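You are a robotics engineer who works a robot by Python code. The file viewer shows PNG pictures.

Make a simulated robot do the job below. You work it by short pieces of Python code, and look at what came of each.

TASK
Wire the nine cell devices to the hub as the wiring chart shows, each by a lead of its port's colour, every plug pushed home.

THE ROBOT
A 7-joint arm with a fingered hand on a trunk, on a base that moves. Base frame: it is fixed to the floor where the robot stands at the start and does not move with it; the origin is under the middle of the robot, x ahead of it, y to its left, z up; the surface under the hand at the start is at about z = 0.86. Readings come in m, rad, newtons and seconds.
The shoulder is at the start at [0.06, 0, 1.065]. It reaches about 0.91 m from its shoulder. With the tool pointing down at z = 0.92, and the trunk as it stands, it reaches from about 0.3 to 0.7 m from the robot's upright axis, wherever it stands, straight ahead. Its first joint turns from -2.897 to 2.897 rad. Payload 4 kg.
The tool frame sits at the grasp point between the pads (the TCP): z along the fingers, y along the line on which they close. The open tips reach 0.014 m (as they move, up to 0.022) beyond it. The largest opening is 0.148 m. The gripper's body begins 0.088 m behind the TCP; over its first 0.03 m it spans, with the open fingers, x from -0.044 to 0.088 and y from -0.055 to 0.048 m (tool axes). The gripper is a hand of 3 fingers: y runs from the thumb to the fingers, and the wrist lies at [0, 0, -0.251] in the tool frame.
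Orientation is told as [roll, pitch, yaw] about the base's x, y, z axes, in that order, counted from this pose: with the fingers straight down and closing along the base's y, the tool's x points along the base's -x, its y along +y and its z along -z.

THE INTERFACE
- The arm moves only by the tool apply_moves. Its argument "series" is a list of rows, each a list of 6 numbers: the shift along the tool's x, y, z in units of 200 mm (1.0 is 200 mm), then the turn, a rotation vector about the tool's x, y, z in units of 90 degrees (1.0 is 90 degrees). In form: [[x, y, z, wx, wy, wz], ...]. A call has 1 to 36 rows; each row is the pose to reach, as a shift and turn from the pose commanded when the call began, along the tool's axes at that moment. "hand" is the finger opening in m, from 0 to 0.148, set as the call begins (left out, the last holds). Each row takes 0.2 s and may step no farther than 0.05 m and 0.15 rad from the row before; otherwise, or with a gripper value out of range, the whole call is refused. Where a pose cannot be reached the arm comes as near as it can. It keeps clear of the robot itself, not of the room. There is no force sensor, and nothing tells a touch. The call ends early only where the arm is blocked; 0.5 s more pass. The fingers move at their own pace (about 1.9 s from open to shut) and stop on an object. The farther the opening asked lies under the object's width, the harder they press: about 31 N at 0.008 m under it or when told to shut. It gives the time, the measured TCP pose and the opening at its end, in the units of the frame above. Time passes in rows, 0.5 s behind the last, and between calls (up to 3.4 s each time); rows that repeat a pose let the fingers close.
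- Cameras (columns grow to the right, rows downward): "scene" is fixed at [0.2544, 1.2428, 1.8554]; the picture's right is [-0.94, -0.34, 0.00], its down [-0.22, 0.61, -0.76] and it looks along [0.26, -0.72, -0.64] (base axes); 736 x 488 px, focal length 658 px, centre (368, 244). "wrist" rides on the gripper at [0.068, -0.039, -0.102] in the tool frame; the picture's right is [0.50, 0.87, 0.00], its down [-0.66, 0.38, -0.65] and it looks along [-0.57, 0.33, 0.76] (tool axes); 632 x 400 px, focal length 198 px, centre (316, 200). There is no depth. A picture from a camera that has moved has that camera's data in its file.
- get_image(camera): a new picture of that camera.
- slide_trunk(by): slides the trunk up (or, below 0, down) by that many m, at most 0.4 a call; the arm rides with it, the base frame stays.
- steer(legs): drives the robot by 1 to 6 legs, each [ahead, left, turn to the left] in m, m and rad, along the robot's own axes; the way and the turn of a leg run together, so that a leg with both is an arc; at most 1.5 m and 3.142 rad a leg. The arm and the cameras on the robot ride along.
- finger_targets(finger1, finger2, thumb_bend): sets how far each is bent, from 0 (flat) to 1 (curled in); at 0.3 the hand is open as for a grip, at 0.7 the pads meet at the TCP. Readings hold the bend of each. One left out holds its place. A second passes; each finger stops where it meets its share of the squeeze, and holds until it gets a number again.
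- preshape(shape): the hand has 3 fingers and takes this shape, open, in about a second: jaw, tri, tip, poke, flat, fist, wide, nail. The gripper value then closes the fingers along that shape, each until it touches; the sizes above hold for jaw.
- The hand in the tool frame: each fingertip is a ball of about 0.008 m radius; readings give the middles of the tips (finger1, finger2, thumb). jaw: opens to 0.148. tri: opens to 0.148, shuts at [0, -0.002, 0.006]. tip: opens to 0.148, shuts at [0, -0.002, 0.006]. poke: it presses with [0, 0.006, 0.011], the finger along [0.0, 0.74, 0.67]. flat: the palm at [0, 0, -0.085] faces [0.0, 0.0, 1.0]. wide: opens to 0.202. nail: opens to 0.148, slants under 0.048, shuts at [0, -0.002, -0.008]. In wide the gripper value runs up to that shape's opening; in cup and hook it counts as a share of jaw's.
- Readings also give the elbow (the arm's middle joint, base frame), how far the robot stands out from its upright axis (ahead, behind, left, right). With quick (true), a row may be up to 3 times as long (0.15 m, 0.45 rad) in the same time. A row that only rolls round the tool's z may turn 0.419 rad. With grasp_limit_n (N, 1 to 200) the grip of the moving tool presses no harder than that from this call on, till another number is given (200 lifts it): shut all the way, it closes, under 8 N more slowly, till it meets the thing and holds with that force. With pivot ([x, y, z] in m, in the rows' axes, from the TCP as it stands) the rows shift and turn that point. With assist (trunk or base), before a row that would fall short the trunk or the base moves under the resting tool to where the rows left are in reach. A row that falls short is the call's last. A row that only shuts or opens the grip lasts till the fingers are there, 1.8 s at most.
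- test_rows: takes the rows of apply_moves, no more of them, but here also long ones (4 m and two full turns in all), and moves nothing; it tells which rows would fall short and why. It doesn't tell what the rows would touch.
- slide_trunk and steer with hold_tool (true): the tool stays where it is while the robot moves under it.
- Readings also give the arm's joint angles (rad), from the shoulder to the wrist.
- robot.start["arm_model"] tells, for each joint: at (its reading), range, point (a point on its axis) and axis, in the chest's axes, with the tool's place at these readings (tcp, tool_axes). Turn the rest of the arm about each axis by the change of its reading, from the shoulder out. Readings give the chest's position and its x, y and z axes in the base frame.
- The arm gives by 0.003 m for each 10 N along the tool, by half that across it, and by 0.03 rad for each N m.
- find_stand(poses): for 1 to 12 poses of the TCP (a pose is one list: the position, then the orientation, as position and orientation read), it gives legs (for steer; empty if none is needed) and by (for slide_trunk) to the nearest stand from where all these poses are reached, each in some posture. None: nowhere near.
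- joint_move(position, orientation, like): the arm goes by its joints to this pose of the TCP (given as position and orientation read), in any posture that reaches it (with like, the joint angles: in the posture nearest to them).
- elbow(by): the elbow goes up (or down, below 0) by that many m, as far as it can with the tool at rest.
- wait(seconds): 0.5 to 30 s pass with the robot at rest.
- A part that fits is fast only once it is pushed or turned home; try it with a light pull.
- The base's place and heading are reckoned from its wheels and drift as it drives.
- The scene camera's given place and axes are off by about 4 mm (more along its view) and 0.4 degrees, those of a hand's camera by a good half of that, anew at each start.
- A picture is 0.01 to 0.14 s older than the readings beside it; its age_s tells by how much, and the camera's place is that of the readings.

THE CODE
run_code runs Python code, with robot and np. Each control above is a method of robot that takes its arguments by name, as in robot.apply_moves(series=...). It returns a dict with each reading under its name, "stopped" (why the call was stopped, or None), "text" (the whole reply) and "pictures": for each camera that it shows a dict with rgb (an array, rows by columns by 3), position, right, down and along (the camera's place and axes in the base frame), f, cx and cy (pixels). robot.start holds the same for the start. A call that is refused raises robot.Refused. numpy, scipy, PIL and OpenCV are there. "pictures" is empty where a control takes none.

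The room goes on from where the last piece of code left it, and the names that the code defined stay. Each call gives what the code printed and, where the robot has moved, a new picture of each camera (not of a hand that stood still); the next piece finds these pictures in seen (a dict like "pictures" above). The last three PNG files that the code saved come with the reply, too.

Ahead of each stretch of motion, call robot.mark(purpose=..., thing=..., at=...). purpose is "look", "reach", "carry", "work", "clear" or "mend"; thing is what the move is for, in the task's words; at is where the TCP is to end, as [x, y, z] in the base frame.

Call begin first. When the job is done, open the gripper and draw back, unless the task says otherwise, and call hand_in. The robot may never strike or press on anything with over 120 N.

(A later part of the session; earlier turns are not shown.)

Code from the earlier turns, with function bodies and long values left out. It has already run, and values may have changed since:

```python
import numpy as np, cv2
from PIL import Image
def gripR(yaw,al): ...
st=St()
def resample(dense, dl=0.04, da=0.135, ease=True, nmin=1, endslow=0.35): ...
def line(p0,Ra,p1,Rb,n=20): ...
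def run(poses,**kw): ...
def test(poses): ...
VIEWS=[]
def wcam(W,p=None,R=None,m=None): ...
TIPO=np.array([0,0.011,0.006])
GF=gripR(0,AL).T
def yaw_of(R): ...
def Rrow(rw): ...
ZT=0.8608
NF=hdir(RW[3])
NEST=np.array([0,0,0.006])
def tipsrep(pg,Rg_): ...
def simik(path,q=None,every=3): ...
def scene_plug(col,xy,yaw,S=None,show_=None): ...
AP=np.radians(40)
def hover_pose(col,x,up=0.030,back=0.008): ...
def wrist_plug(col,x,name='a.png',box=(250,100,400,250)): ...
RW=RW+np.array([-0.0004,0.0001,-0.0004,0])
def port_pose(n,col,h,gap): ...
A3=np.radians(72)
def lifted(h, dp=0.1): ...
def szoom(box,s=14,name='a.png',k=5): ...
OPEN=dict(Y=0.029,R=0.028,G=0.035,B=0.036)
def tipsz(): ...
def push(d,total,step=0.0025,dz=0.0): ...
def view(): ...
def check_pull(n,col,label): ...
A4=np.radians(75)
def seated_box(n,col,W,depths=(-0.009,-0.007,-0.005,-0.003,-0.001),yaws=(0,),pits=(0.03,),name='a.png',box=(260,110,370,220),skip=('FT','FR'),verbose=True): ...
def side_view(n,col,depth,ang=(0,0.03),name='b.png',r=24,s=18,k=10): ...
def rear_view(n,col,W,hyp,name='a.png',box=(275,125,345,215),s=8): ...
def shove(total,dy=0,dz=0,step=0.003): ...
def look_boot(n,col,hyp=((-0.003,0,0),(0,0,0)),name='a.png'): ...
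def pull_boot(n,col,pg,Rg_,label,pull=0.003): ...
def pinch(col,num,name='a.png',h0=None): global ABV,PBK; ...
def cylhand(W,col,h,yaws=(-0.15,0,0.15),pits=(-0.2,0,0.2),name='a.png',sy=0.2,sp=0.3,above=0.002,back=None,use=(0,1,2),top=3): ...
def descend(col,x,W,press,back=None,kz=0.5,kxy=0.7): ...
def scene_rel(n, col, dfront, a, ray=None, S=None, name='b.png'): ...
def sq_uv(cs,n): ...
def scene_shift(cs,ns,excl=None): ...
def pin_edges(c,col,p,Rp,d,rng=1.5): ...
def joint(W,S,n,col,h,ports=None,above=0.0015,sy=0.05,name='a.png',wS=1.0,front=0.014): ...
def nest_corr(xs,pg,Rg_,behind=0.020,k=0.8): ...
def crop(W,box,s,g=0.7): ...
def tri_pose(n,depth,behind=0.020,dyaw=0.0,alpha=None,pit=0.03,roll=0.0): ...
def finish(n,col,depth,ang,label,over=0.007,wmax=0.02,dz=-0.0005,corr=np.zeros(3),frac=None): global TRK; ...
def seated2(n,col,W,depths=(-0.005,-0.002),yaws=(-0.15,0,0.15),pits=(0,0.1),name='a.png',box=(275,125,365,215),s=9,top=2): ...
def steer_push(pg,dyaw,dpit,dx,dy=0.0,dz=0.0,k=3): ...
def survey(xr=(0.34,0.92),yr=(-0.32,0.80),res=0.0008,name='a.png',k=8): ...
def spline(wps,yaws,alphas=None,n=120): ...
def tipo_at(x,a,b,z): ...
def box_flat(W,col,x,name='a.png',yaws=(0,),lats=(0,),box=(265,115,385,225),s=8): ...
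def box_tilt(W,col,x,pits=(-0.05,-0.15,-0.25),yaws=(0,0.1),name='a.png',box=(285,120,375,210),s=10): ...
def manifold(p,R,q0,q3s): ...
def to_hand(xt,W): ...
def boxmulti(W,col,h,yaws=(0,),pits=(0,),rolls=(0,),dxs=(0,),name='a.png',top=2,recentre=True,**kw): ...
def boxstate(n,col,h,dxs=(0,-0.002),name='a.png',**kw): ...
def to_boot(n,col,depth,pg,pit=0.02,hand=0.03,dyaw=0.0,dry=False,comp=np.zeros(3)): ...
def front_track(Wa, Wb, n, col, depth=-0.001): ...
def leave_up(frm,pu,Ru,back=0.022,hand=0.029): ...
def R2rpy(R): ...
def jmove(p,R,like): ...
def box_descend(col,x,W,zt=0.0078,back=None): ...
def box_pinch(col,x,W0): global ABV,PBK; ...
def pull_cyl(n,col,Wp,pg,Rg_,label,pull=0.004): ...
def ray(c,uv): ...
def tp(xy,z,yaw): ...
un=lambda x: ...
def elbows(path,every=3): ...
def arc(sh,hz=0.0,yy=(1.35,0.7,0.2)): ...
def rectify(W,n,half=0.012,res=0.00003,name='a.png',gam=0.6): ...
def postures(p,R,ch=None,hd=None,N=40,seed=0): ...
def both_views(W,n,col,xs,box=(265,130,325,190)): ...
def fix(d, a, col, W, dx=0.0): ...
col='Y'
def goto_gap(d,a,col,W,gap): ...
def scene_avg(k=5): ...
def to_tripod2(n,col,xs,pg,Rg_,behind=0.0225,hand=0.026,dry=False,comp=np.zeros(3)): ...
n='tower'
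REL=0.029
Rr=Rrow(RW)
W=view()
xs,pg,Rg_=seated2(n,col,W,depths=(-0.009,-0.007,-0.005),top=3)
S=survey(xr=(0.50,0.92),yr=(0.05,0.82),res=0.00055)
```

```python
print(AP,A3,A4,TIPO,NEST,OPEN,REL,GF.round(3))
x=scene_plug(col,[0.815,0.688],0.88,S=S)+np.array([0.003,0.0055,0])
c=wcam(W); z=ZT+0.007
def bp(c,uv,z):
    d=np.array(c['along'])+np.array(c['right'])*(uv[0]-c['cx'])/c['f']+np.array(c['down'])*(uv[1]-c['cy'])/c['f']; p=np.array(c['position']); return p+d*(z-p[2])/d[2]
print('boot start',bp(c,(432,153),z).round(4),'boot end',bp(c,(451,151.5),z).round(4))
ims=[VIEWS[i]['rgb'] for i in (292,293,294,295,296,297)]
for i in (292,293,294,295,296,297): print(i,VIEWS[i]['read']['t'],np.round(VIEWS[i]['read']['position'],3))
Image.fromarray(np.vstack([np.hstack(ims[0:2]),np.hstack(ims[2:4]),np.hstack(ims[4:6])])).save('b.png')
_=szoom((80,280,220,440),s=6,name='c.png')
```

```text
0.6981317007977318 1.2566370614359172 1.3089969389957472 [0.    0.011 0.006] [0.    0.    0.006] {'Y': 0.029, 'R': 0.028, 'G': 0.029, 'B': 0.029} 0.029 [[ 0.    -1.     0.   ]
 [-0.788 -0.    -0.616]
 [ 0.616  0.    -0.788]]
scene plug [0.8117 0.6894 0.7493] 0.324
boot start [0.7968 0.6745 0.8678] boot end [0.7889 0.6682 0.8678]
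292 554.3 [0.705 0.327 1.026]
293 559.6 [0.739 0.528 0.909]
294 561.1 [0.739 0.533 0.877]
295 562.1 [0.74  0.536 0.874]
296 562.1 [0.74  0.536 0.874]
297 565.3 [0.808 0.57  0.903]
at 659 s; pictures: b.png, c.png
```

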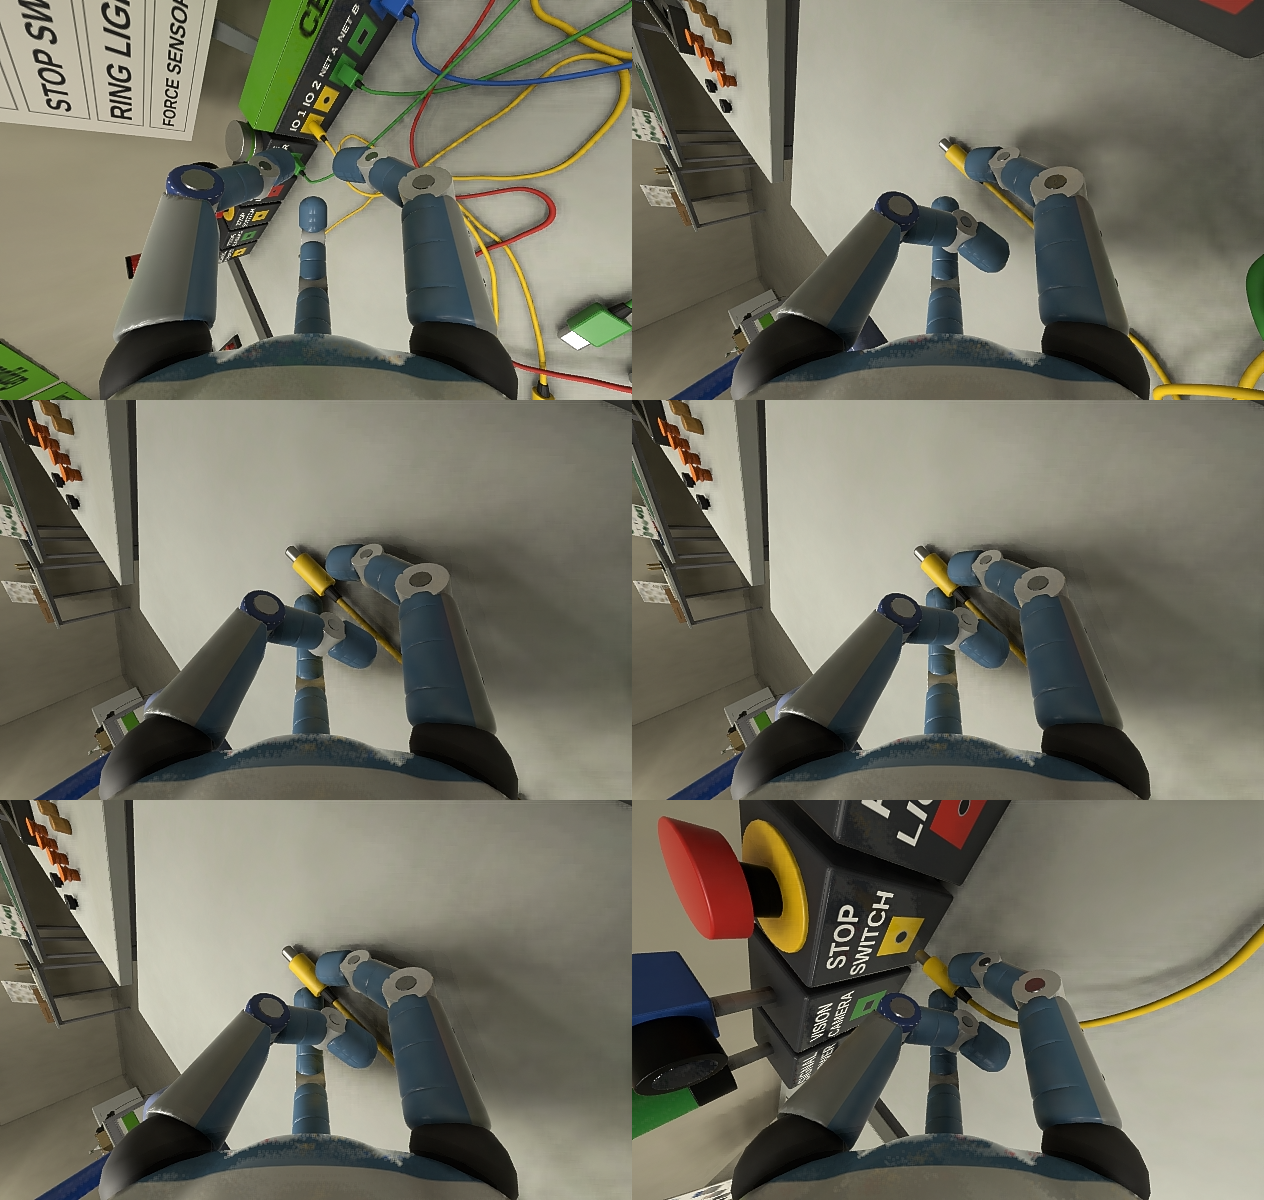

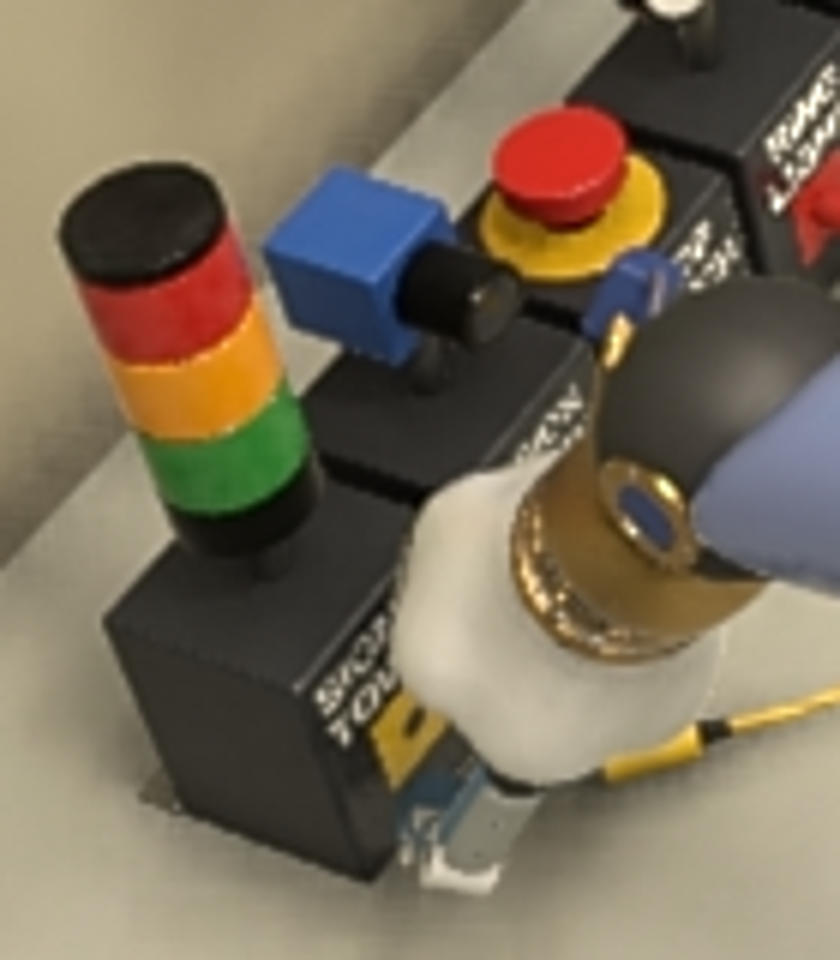

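```python
x=np.array([0.8160,0.6935,0.72])
p1,R1=hover_pose(col,x)
path=resample(spline([st.p+np.array([-0.024,-0.008,0.002]),p1],[yaw_of(st.R)+0.12,0.72],[None,R1]),dl=0.02)
print(p1,len(path)); r=test(path); simik(path,every=2); E_=elbows(path,every=3)
if 'every row is in reach' in r['text']:
    robot.mark(purpose='mend',thing='pick up the fallen yellow plug of the signal tower lead',at=p1.tolist())
    run(path)
    x,W=wrist_plug(col,x)
    S=survey(xr=(0.50,0.92),yr=(0.05,0.82),res=0.00055,name='b.png')
```

```text
[0.79425008 0.67442385 0.91046693] 9
every row is in reach
fingertips at the last pose, as now bent (base frame): [[0.804, 0.658, 0.899], [0.779, 0.685, 0.899], [0.759, 0.643, 0.922]]
0 [-0.89  1.09 -1.06  1.35  1.09  0.63  2.92] 0.0
2 [-0.8   0.9  -0.85  1.55  1.25  0.49  2.38] 0.0
4 [-0.64  0.81 -0.7   1.62  1.43  0.53  1.87] 0.0
6 [-0.5   0.81 -0.63  1.6   1.48  0.69  1.55] 0.0
8 [-0.43  0.82 -0.61  1.56  1.47  0.8   1.44] 0.0
0 elbow [0.37 0.77 1.2 ] wrist [0.68 0.73 1.12] 0.0
3 elbow [0.37 0.71 1.27] wrist [0.65 0.66 1.11] 0.0
6 elbow [0.4  0.66 1.28] wrist [0.66 0.59 1.11] 0.0
8 elbow [0.41 0.65 1.27] wrist [0.67 0.57 1.1 ] 0.0
t 661.0 rows 9 err mm [0.1 1.7 0.7] rad [-0.005  0.001 -0.004] q [-0.307, 0.768, -0.408, 1.566, 1.333, 0.682, 1.475] 
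vs cmd: cam [0.4 0.1 0.9] [-0.0045  0.0008 -0.007 ] read [0.1 1.7 0.7] [-0.005   0.0011 -0.0038] fk [-0.7 -1.1  0.7] [-0.0035  0.0018 -0.0056]
wrist plug [0.8189 0.6932 0.7117] 0.094 edges [0.8185 0.6925 0.6848] 50 0.29
at 661 s; pictures: scene, wrist, a.png, b.png
```

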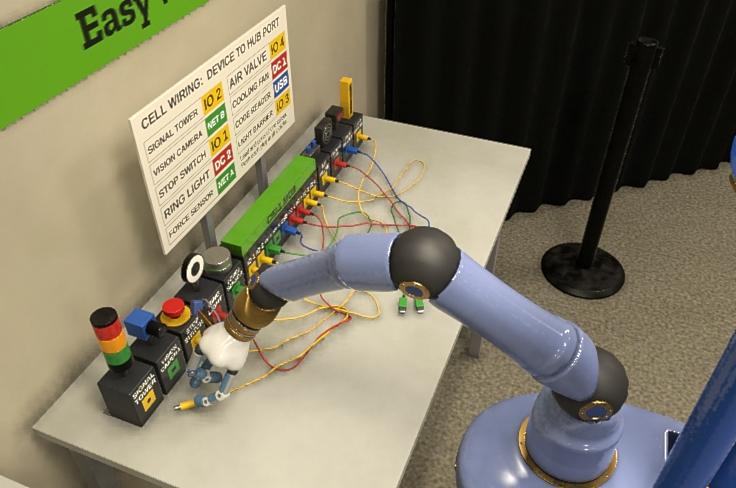

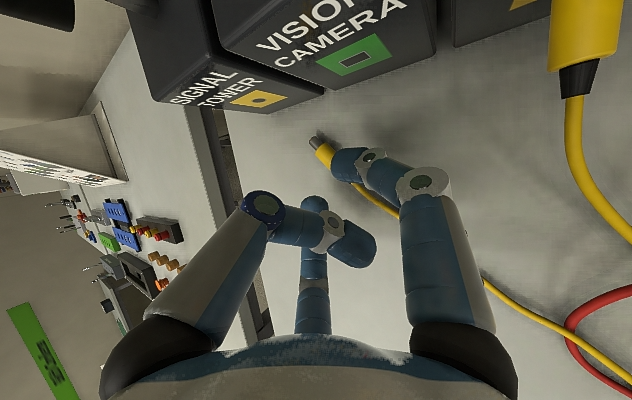

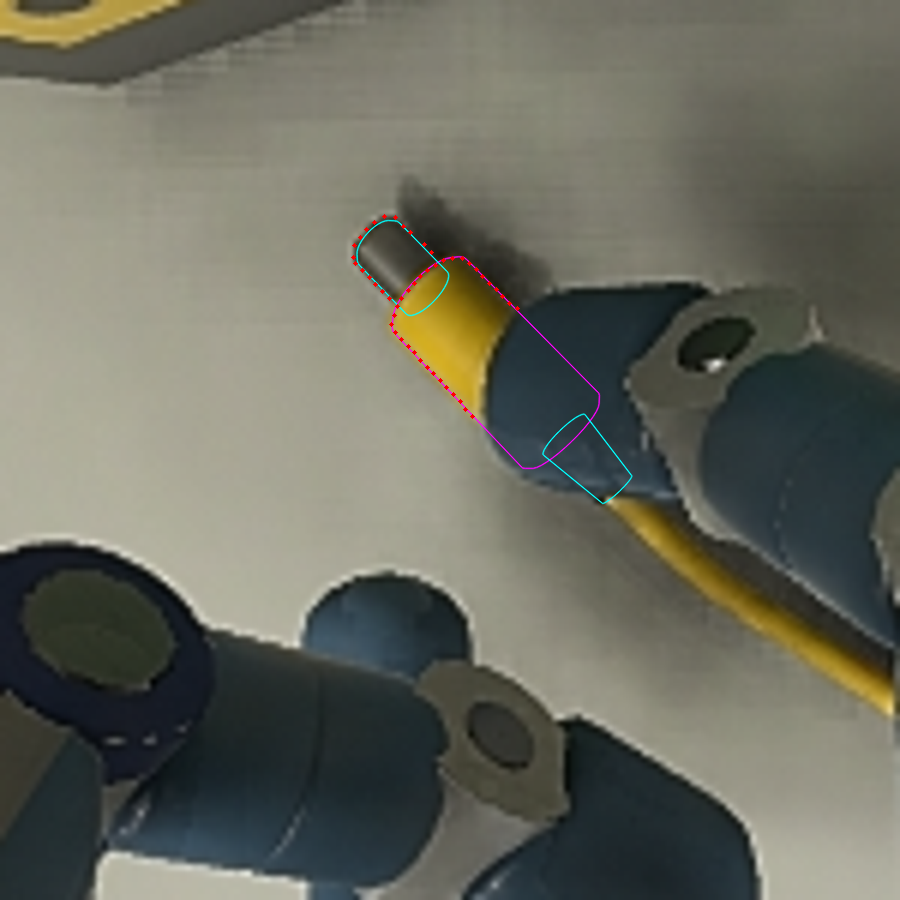

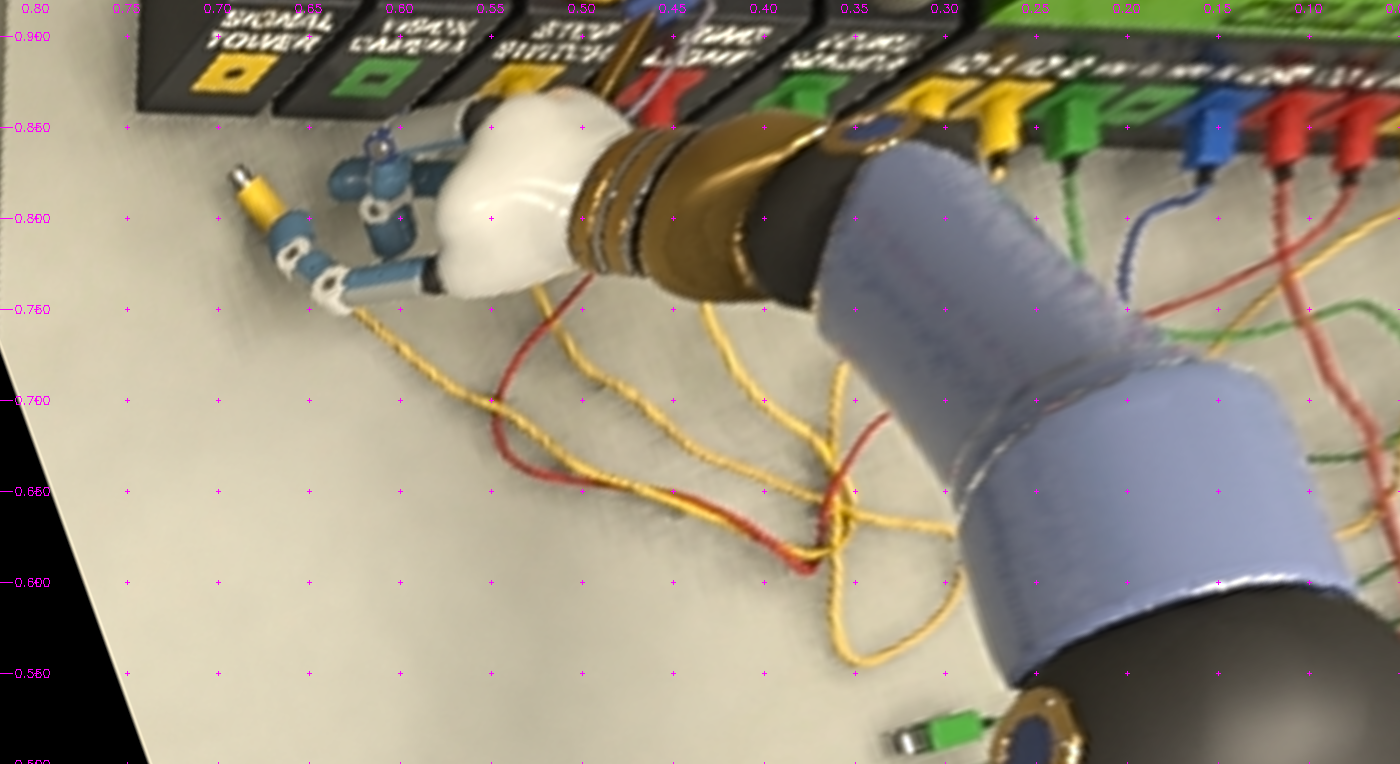

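```python
x[2]=0.70
robot.mark(purpose='mend',thing='pinch the yellow plug of the signal tower lead',at=[0.80,0.678,ZT+0.015])
z=descend(col,x,W,0.003,back=0.0265)
h=pinch(col,0.9)
```

```text
t 662.4 rows 5 err mm [-0.1 -1.3  3.6] rad [-0.002 -0.001  0.003] q [-0.3, 0.843, -0.391, 1.541, 1.414, 0.654, 1.414] 
tips [[-2.6, -17.2, -9.3], [-2.7, 17.1, -9.9]] above table [8.6 7.9] [0.64, 0.64, 1.0]
cmd z 14.3 hand z 17.7 side -1.0
tips [[-1.3, -12.3, -6.1], [-1.4, 12.0, -5.8]] above table [7.2 7.4] [0.68, 0.68, 1.0]
vs cmd: cam [-1.  -0.5  0.6] [-0.0044  0.0027  0.0024] read [ 0.3 -0.2 -1. ] [-0.0041  0.0033  0.0022] fk [ 0.6 -0.1 -0.4] [-0.003   0.004   0.0026]
in hand mm [23.64 -1.02 -7.17] ypr [-0.028  0.006 -0.   ] sd [0.38 0.41 0.68] [0.014 0.024 0.001] n 84 rms 0.36
pinch behind front 25.0 tips above axis 1.4
at 663 s; pictures: scene, wrist, a.png
```

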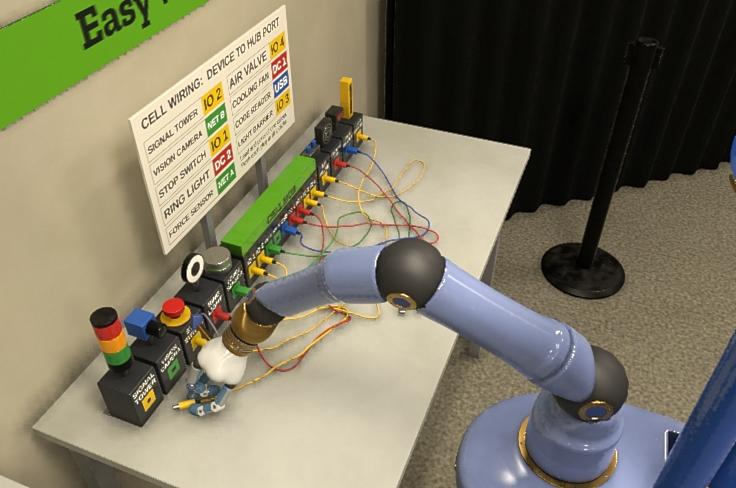

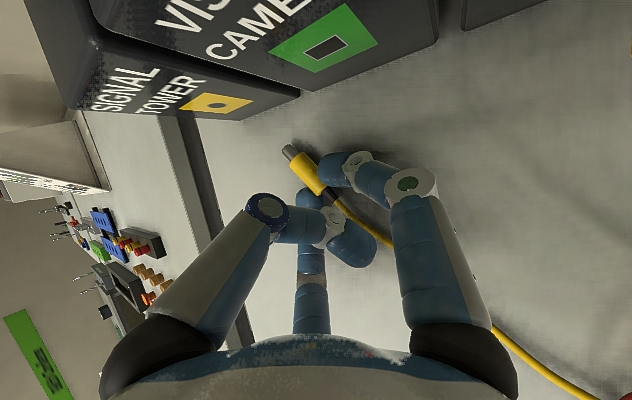

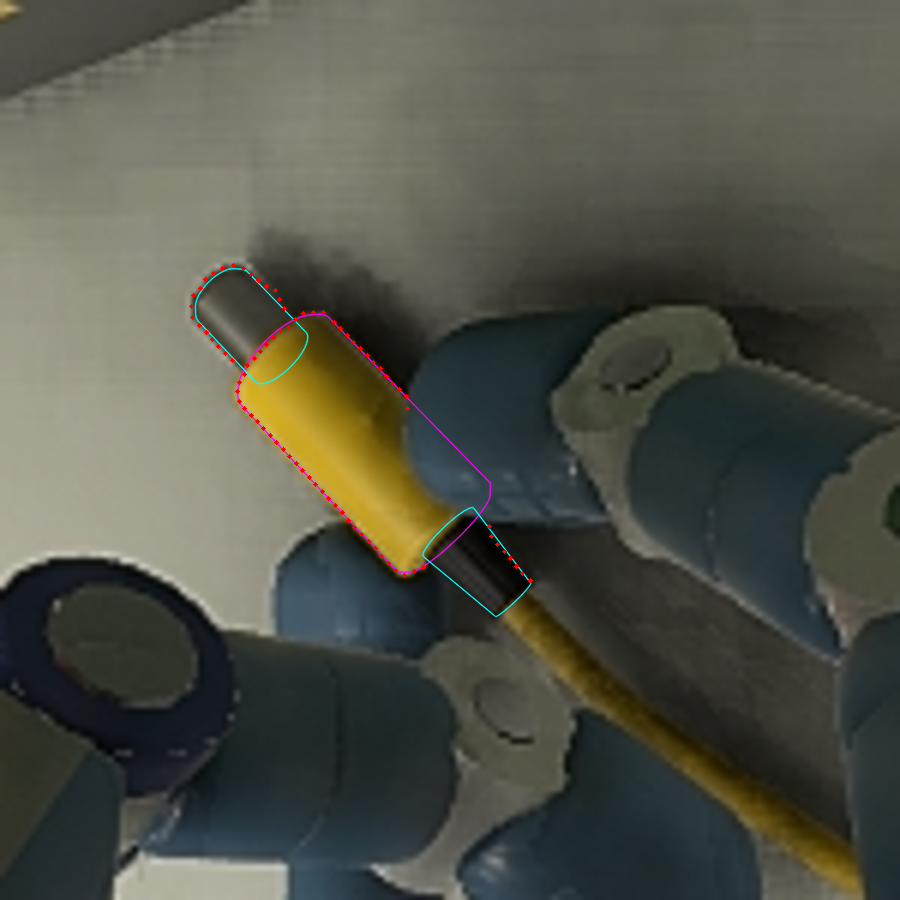

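```python
p0=st.p.copy()
wps=[np.array([0.800,0.700,ZT+0.027]),np.array([0.797,0.765,ZT+0.032])]
path=resample(spline(wps,[0.82,1.05]),dl=0.014)
r=test(path); simik(path,every=3)
if 'every row is in reach' in r['text']:
    robot.mark(purpose='carry',thing='yellow lead: draw slack for the signal tower plug',at=wps[-1].tolist())
    run(path)
    W=view(); h,E=cylhand(W,col,h,yaws=(-0.1,0,0.1),pits=(-0.1,0,0.1),top=2); tipsz()
    S=survey(xr=(0.50,0.92),yr=(0.05,0.82),res=0.00055,name='b.png')
```

```text
every row is in reach
fingertips at the last pose, as now bent (base frame): [[0.807, 0.758, 0.886], [0.787, 0.77, 0.887], [0.774, 0.725, 0.904]]
0 [-0.3   0.84 -0.39  1.53  1.4   0.68  1.4 ] 0.0
3 [-0.32  0.87 -0.38  1.43  1.3   0.78  1.42] 0.0
6 [-0.34  0.91 -0.37  1.34  1.25  0.85  1.43] 0.0
7 [-0.34  0.92 -0.37  1.32  1.24  0.86  1.43] 0.0
t 665.3 rows 8 err mm [-0.6  0.4  0.4] rad [ 0.     0.005 -0.004] q [-0.335, 0.916, -0.356, 1.319, 1.225, 0.855, 1.442] 
in hand 63.7 92 [22.6 -1.2 -7.1] [-0.032  0.049] sd [0.3 0.4 0.6] [0.015 0.025] pinch [-23.8  -0.4   1.7]
in hand 63.7 92 [22.6 -1.2 -7.1] [-0.032  0.049] sd [0.3 0.4 0.6] [0.015 0.025] pinch [-23.8  -0.4   1.7]
tips [[-1.3, -13.1, -6.5], [-1.1, 11.5, -6.7]] above table [25.8 25.7] [0.68, 0.68, 1.0]
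at 665 s; pictures: scene, wrist, a.png, b.png
```

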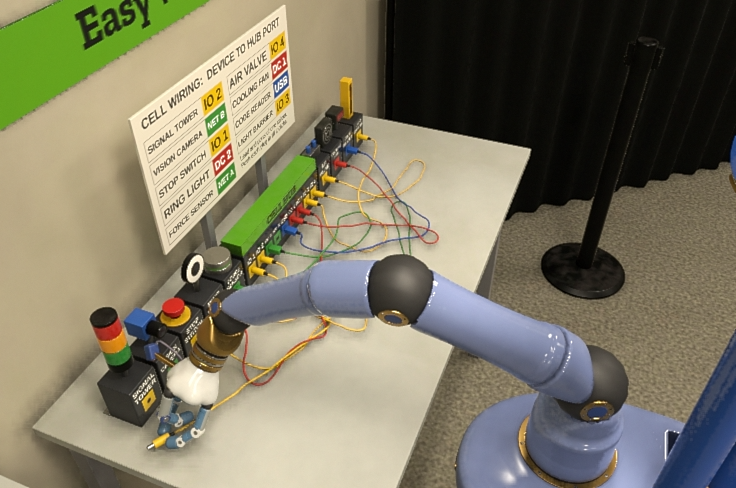

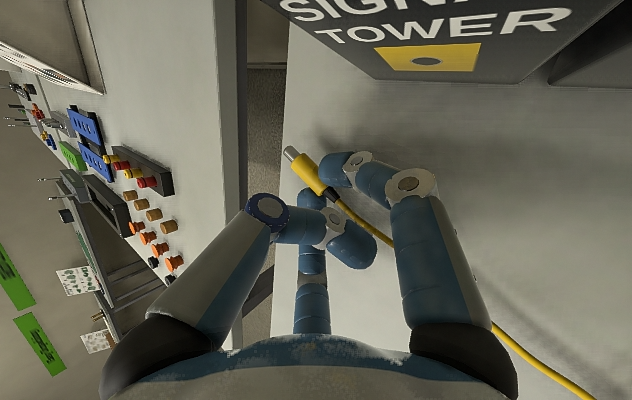

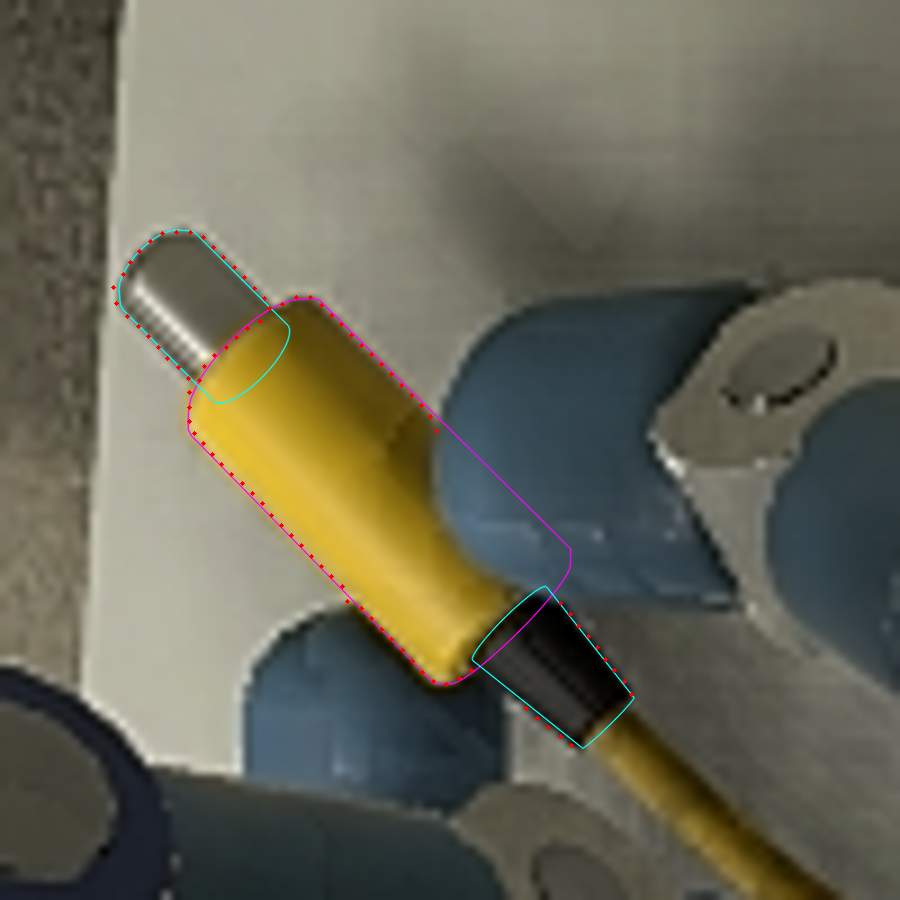

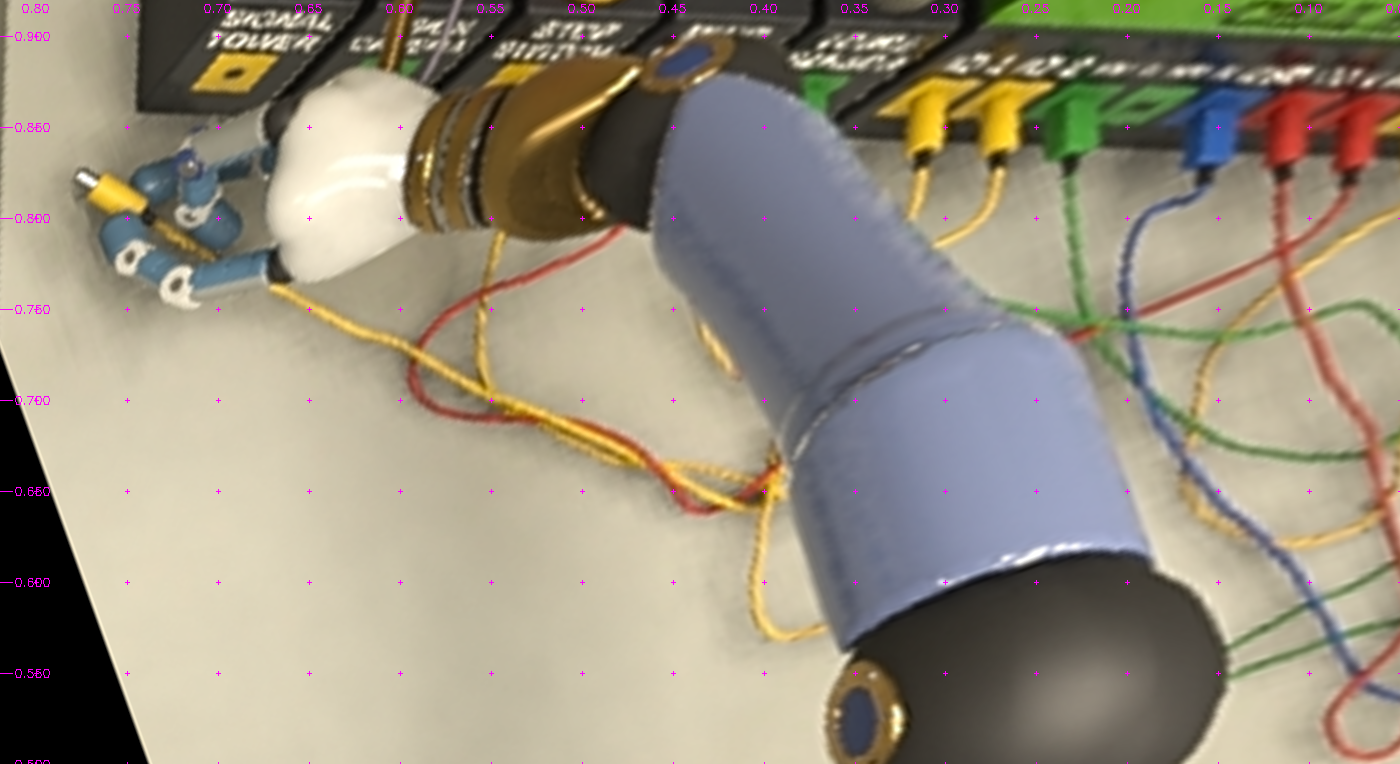

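```python
hp=h.copy(); hp[3]=0.0; hp[1]=-0.0005
p1,R1=port_pose(n,col,lifted(hp,0.0),0.012)
A=resample(line(st.p,st.R,np.array([0.797,0.810,ZT+0.036]),gripR(1.08,AP)),dl=0.016,ease=False)
ps,Rs=st.p.copy(),st.R.copy(); st.p,st.R=A[-1]
B=resample(spline([np.array([0.785,0.765,ZT+0.045]),p1-0.022*NF+np.array([0,0.005,0.001]),p1],[0.70,yaw_of(R1)+0.14,yaw_of(R1)],[None,R1,R1]),dl=0.025,endslow=0.25)
st.p,st.R=ps,Rs; path=A+B
r=test(path); simik(path,every=3)
for p,R in path: print(p.round(3),round(yaw_of(R),2),'cam',(p+R@np.array([0.068,-0.039,-0.102])).round(3))
if 'every row is in reach' in r['text']:
    robot.mark(purpose='carry',thing='yellow lead plug to the signal tower port',at=p1.tolist())
    run(path)
    W=view(); h,E=cylhand(W,col,h,yaws=(-0.1,0,0.1),pits=(-0.1,0,0.1),top=2,name=None); tipsz()
    S=scene_avg(); hA,dA,aA=joint(W,S,n,col,h,wS=0.0); hB,dB,aB=joint(W,S,n,col,h,wS=1.0)
    _=survey(xr=(0.50,0.92),yr=(0.05,0.82),res=0.00055,name='c.png')
```

```text
every row is in reach
fingertips at the last pose, as now bent (base frame): [[0.813, 0.706, 0.903], [0.813, 0.731, 0.903], [0.769, 0.721, 0.925]]
0 [-0.36  0.92 -0.35  1.3   1.22  0.85  1.46] 0.0
3 [-0.41  0.9  -0.36  1.34  1.24  0.78  1.51] 0.0
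6 [-0.51  0.76 -0.42  1.6   1.35  0.49  1.69] 0.0
9 [-0.78  0.81 -0.72  1.61  1.19  0.42  2.32] 0.0
12 [-0.88  1.   -0.96  1.45  1.07  0.55  2.81] 0.0
[0.797 0.78  0.894] 1.06 cam [0.839 0.716 0.997]
[0.797 0.795 0.895] 1.07 cam [0.84  0.731 0.999]
[0.797 0.81  0.897] 1.08 cam [0.84  0.746 1.   ]
[0.794 0.8   0.899] 1.01 cam [0.832 0.733 1.002]
[0.789 0.783 0.902] 0.87 cam [0.818 0.712 1.006]
[0.786 0.769 0.905] 0.74 cam [0.805 0.695 1.008]
[0.784 0.757 0.907] 0.61 cam [0.795 0.681 1.011]
[0.784 0.747 0.908] 0.47 cam [0.786 0.672 1.013]
[0.785 0.739 0.909] 0.34 cam [0.779 0.665 1.014]
[0.788 0.731 0.91 ] 0.21 cam [0.773 0.659 1.015]
[0.795 0.724 0.911] 0.08 cam [0.773 0.654 1.016]
[0.808 0.72  0.91 ] -0.01 cam [0.78  0.652 1.016]
[0.814 0.72  0.91 ] -0.03 cam [0.785 0.652 1.015]
t 668.4 rows 13 err mm [ 0.9 -0.1 -0.3] rad [-0.001 -0.    -0.002] q [-0.873, 0.993, -0.939, 1.443, 1.038, 0.536, 2.827] 
in hand 53.9 91 [22.5 -0.5 -6.8] [-0.016  0.132] sd [0.3 0.4 0.7] [0.016 0.027] pinch [-24.   -0.2   3. ]
in hand 52.4 90 [22.6 -0.5 -6.8] [-0.016  0.134] sd [0.3 0.4 0.7] [0.017 0.027] pinch [-24.   -0.2   3. ]
tips [[-1.3, -13.1, -6.5], [-1.9, 12.4, -7.5]] above table [42. 41.] [0.68, 0.68, 1.0]
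joint [22.4 -0.7 -6.4] [-0.012  0.123 -0.    -0.217] sd [0.3 0.4 0.7] [0.016 0.026 0.001 0.103] pinch [-23.9   0.1   2.4] scene shift px [-0.13 -0.8   0.33] n 94 159
tip vs hole mm (in,left,up) [-12.55  -0.35   2.29] body front [-23.52  -0.2    1.43] yaw,pitch,roll [-0.013  0.078 -0.002]
joint [23.  -0.3 -7.1] [ 0.005  0.095 -0.    -0.255] sd [0.2 0.2 0.3] [0.014 0.023 0.001 0.095] pinch [-24.4   0.    2.5] scene shift px [-0.13 -0.8   0.33] n 92 159
tip vs hole mm (in,left,up) [-12.04   0.31   1.26] body front [-23.02   0.26   0.71] yaw,pitch,roll [ 0.004  0.05  -0.002]
at 669 s; pictures: scene, wrist, a.png, b.png, c.png
```

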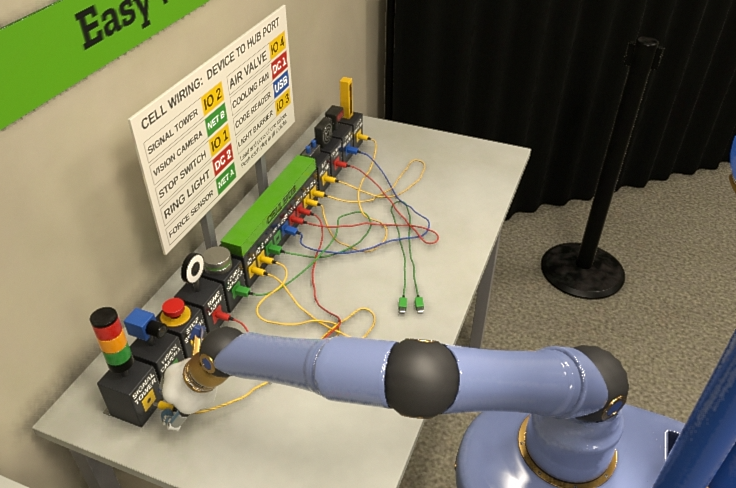

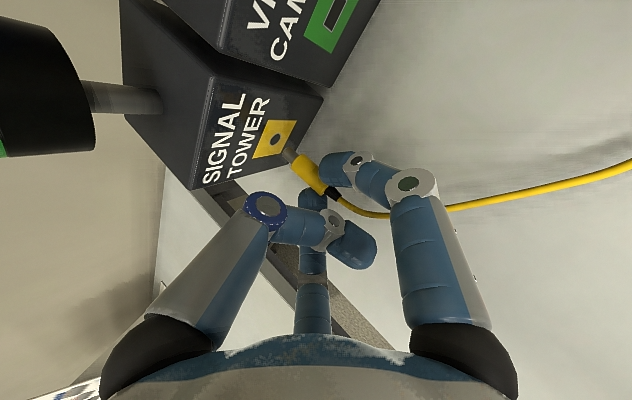

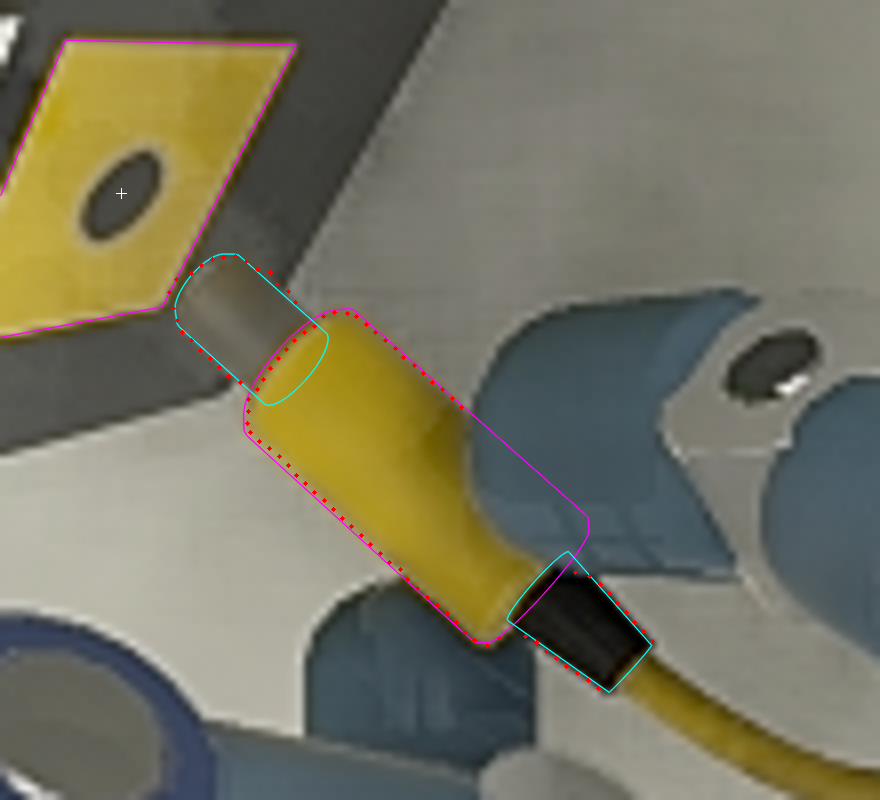

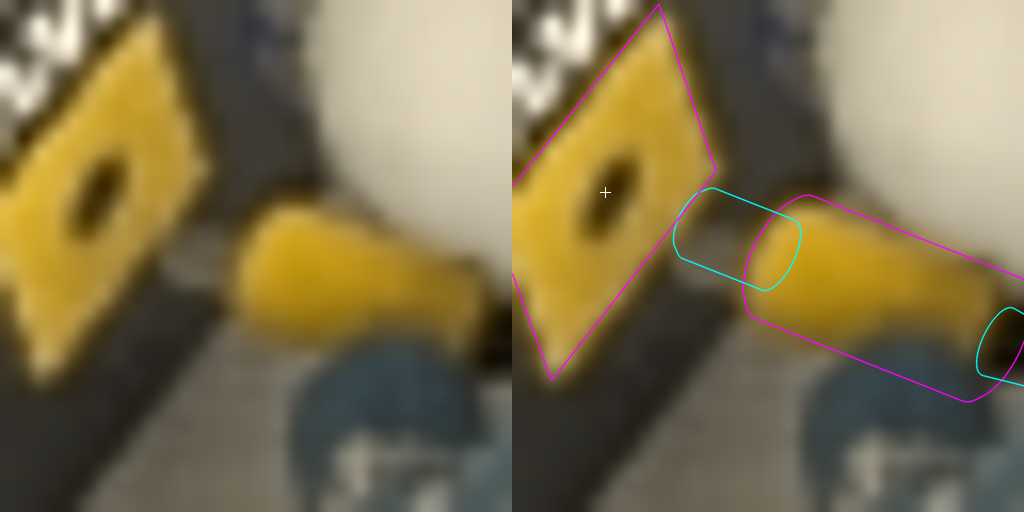

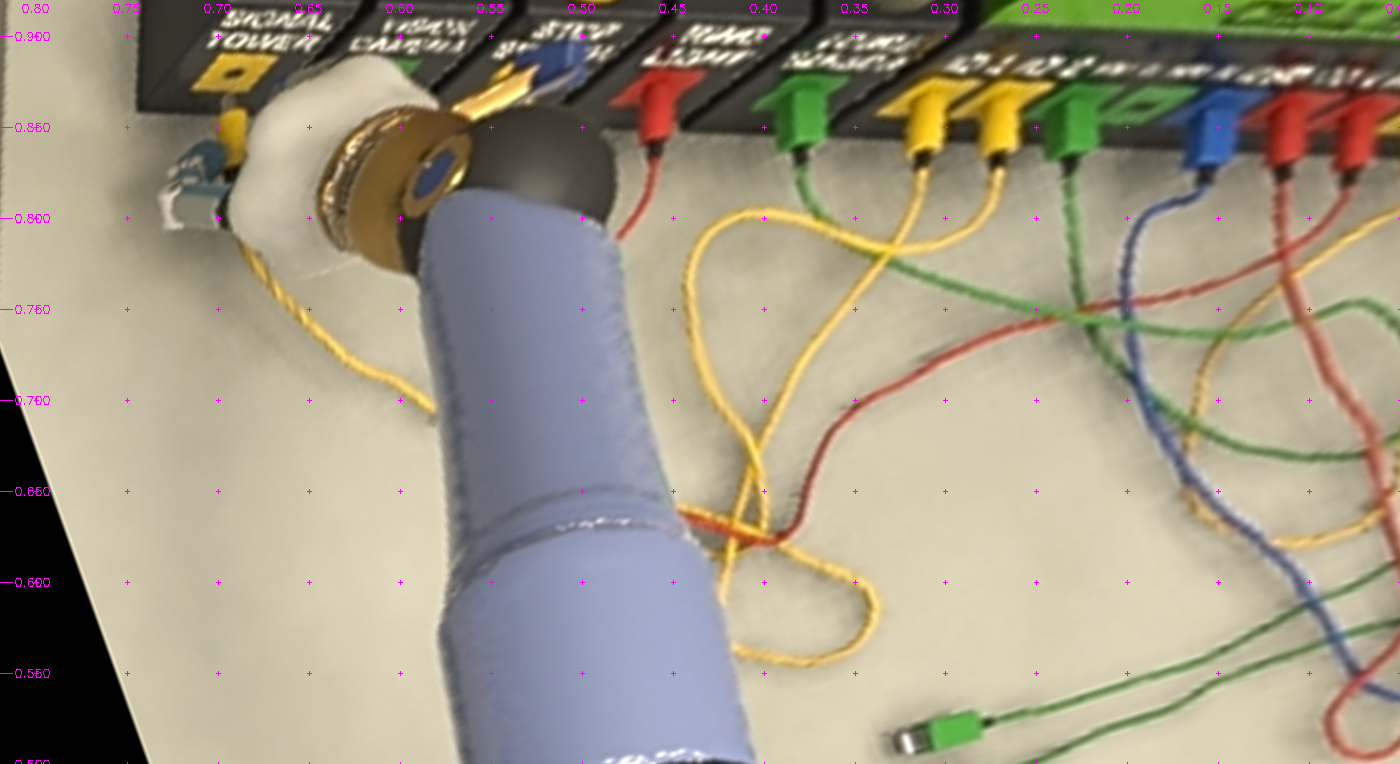

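```python
d=np.array([-0.0120,0.0004,0.0008]); a=np.array([0.0,0.06,0]); h=hB
r=goto_gap(d,a,col,W,0.0025)
if r is not None:
    W=view(); h,E=cylhand(W,col,h,yaws=(-0.1,0,0.1),pits=(-0.1,0,0.1),name=None,top=2)
    S=scene_avg(); hB,dB,aB=joint(W,S,n,col,h,wS=1.0); hA,dA,aA=joint(W,S,n,col,h,wS=0.0)
```

```text
t 670.0 rows 3 err mm [-0.8 -0.3  0.1] rad [ 0.003 -0.002 -0.   ] q [-0.824, 1.035, -0.958, 1.332, 0.997, 0.656, 2.89] 
in hand 42.7 73 [ 23.    1.2 -10. ] [ 0.079 -0.015] sd [0.4 0.7 1.1] [0.032 0.057] pinch [-24.7  -0.2   3.1]
in hand 42.0 71 [23.   1.2 -9.9] [ 0.078 -0.012] sd [0.4 0.6 1. ] [0.031 0.055] pinch [-24.7  -0.2   3.2]
joint [22.9  0.1 -7.9] [ 0.031  0.073  0.    -0.261] sd [0.2 0.2 0.3] [0.013 0.023 0.001 0.093] pinch [-24.2  -0.4   3.2] scene shift px [-0.14 -1.06  0.36] n 93 139
tip vs hole mm (in,left,up) [-3.31 -0.15 -1.1 ] body front [-14.3   -0.48  -0.75] yaw,pitch,roll [ 0.03  -0.032  0.006]
joint [22.5 -0.4 -7.2] [ 0.018  0.095 -0.    -0.259] sd [0.3 0.4 0.7] [0.015 0.026 0.001 0.103] pinch [-23.8  -0.2   3. ] scene shift px [-0.14 -1.06  0.36] n 92 139
tip vs hole mm (in,left,up) [-3.61 -0.79 -0.06] body front [-14.61  -0.98   0.05] yaw,pitch,roll [ 0.017 -0.01   0.005]
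at 670 s; pictures: scene, wrist, a.png, b.png
```

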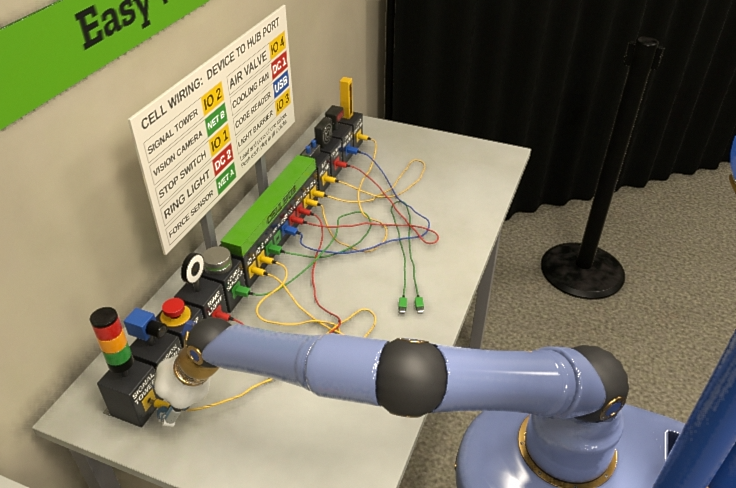

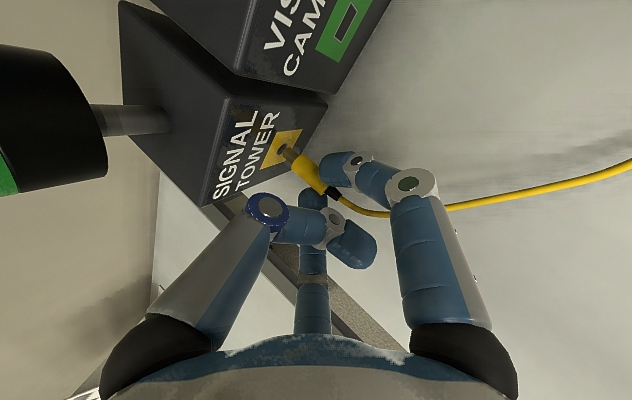

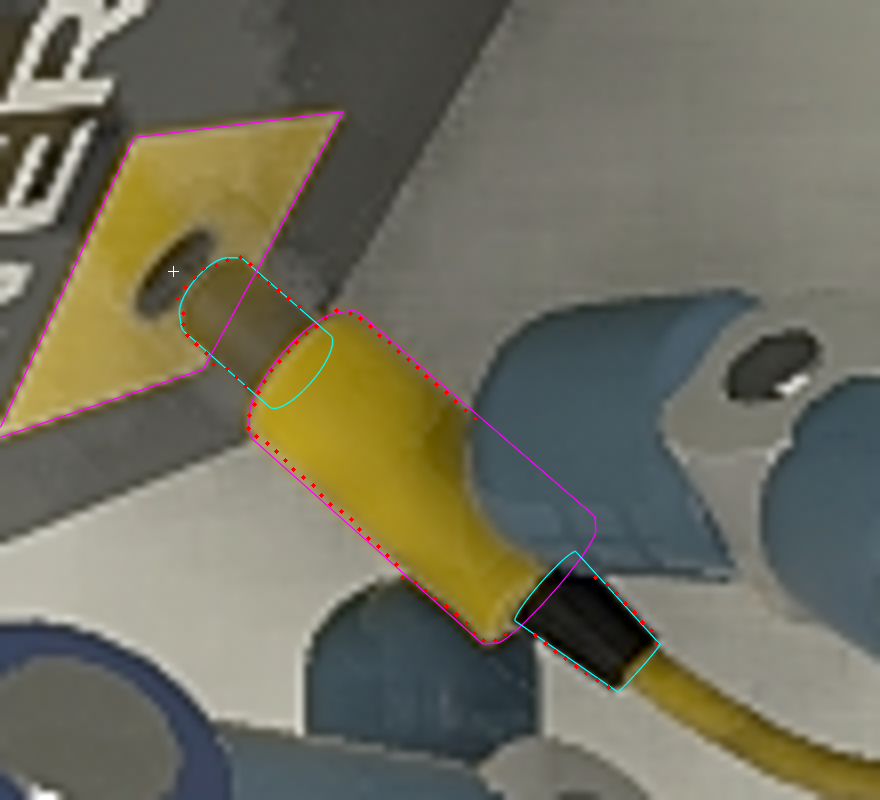

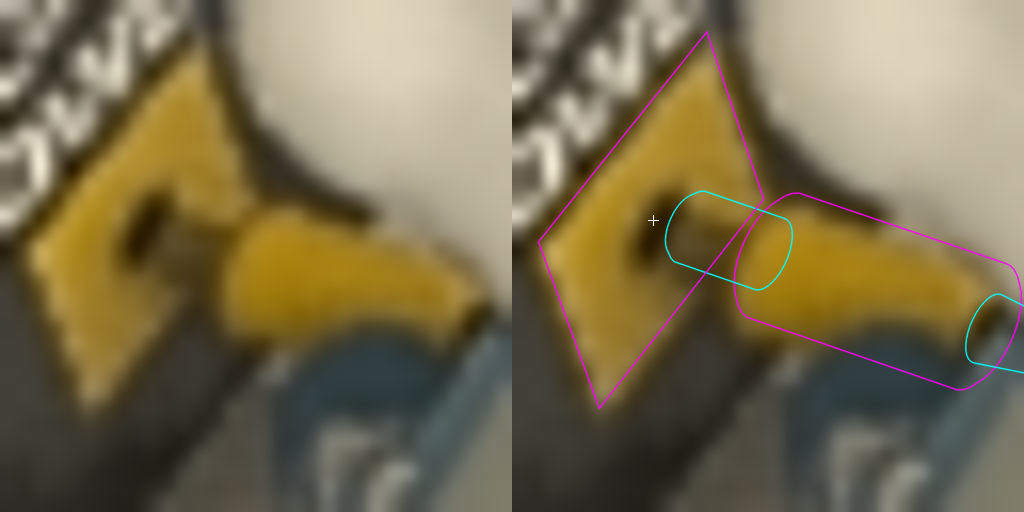

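```python
d=np.array([-0.0033,-0.0003,-0.0012]); h=hB
r=test([(st.p+0.005*NF,st.R),(st.p+0.010*NF,st.R)])
if 'every row is in reach' in r['text']:
    robot.mark(purpose='work',thing='push the yellow plug into the signal tower port',at=(st.p+0.0088*NF).tolist())
    push(d,0.0086,dz=0.0003)
    W=view(); xs,pg,Rg_=seated2(n,col,W,depths=(-0.011,-0.008,-0.006),top=3); both_views(W,n,col,xs); tipsrep(pg,Rg_)
```

```text
every row is in reach
fingertips at the last pose, as now bent (base frame): [[0.832, 0.705, 0.905], [0.832, 0.729, 0.904], [0.79, 0.72, 0.929]]
t 671.5 rows 5 err mm [-0.6 -0.9  0.1] rad [ 0.003 -0.002 -0.   ] q [-0.803, 1.056, -0.963, 1.276, 0.988, 0.684, 2.916] 
tower front -6.7 yaw,pitch [-0.001 -0.009] sd 0.3 [0.022 0.038] n 67 score 49.1
tower front -6.7 yaw,pitch [-0.   -0.01] sd 0.3 [0.023 0.039] n 68 score 49.1
tower front -6.7 yaw,pitch [-0.   -0.01] sd 0.3 [0.023 0.039] n 68 score 49.0
tips vs port [[-30.5, -12.7, 5.1], [-30.8, 12.0, 5.0], [-71.4, 0.6, 30.9]] [0.67, 0.68, 1.0] 0.0348
at 672 s; pictures: scene, wrist, a.png, b.png
```

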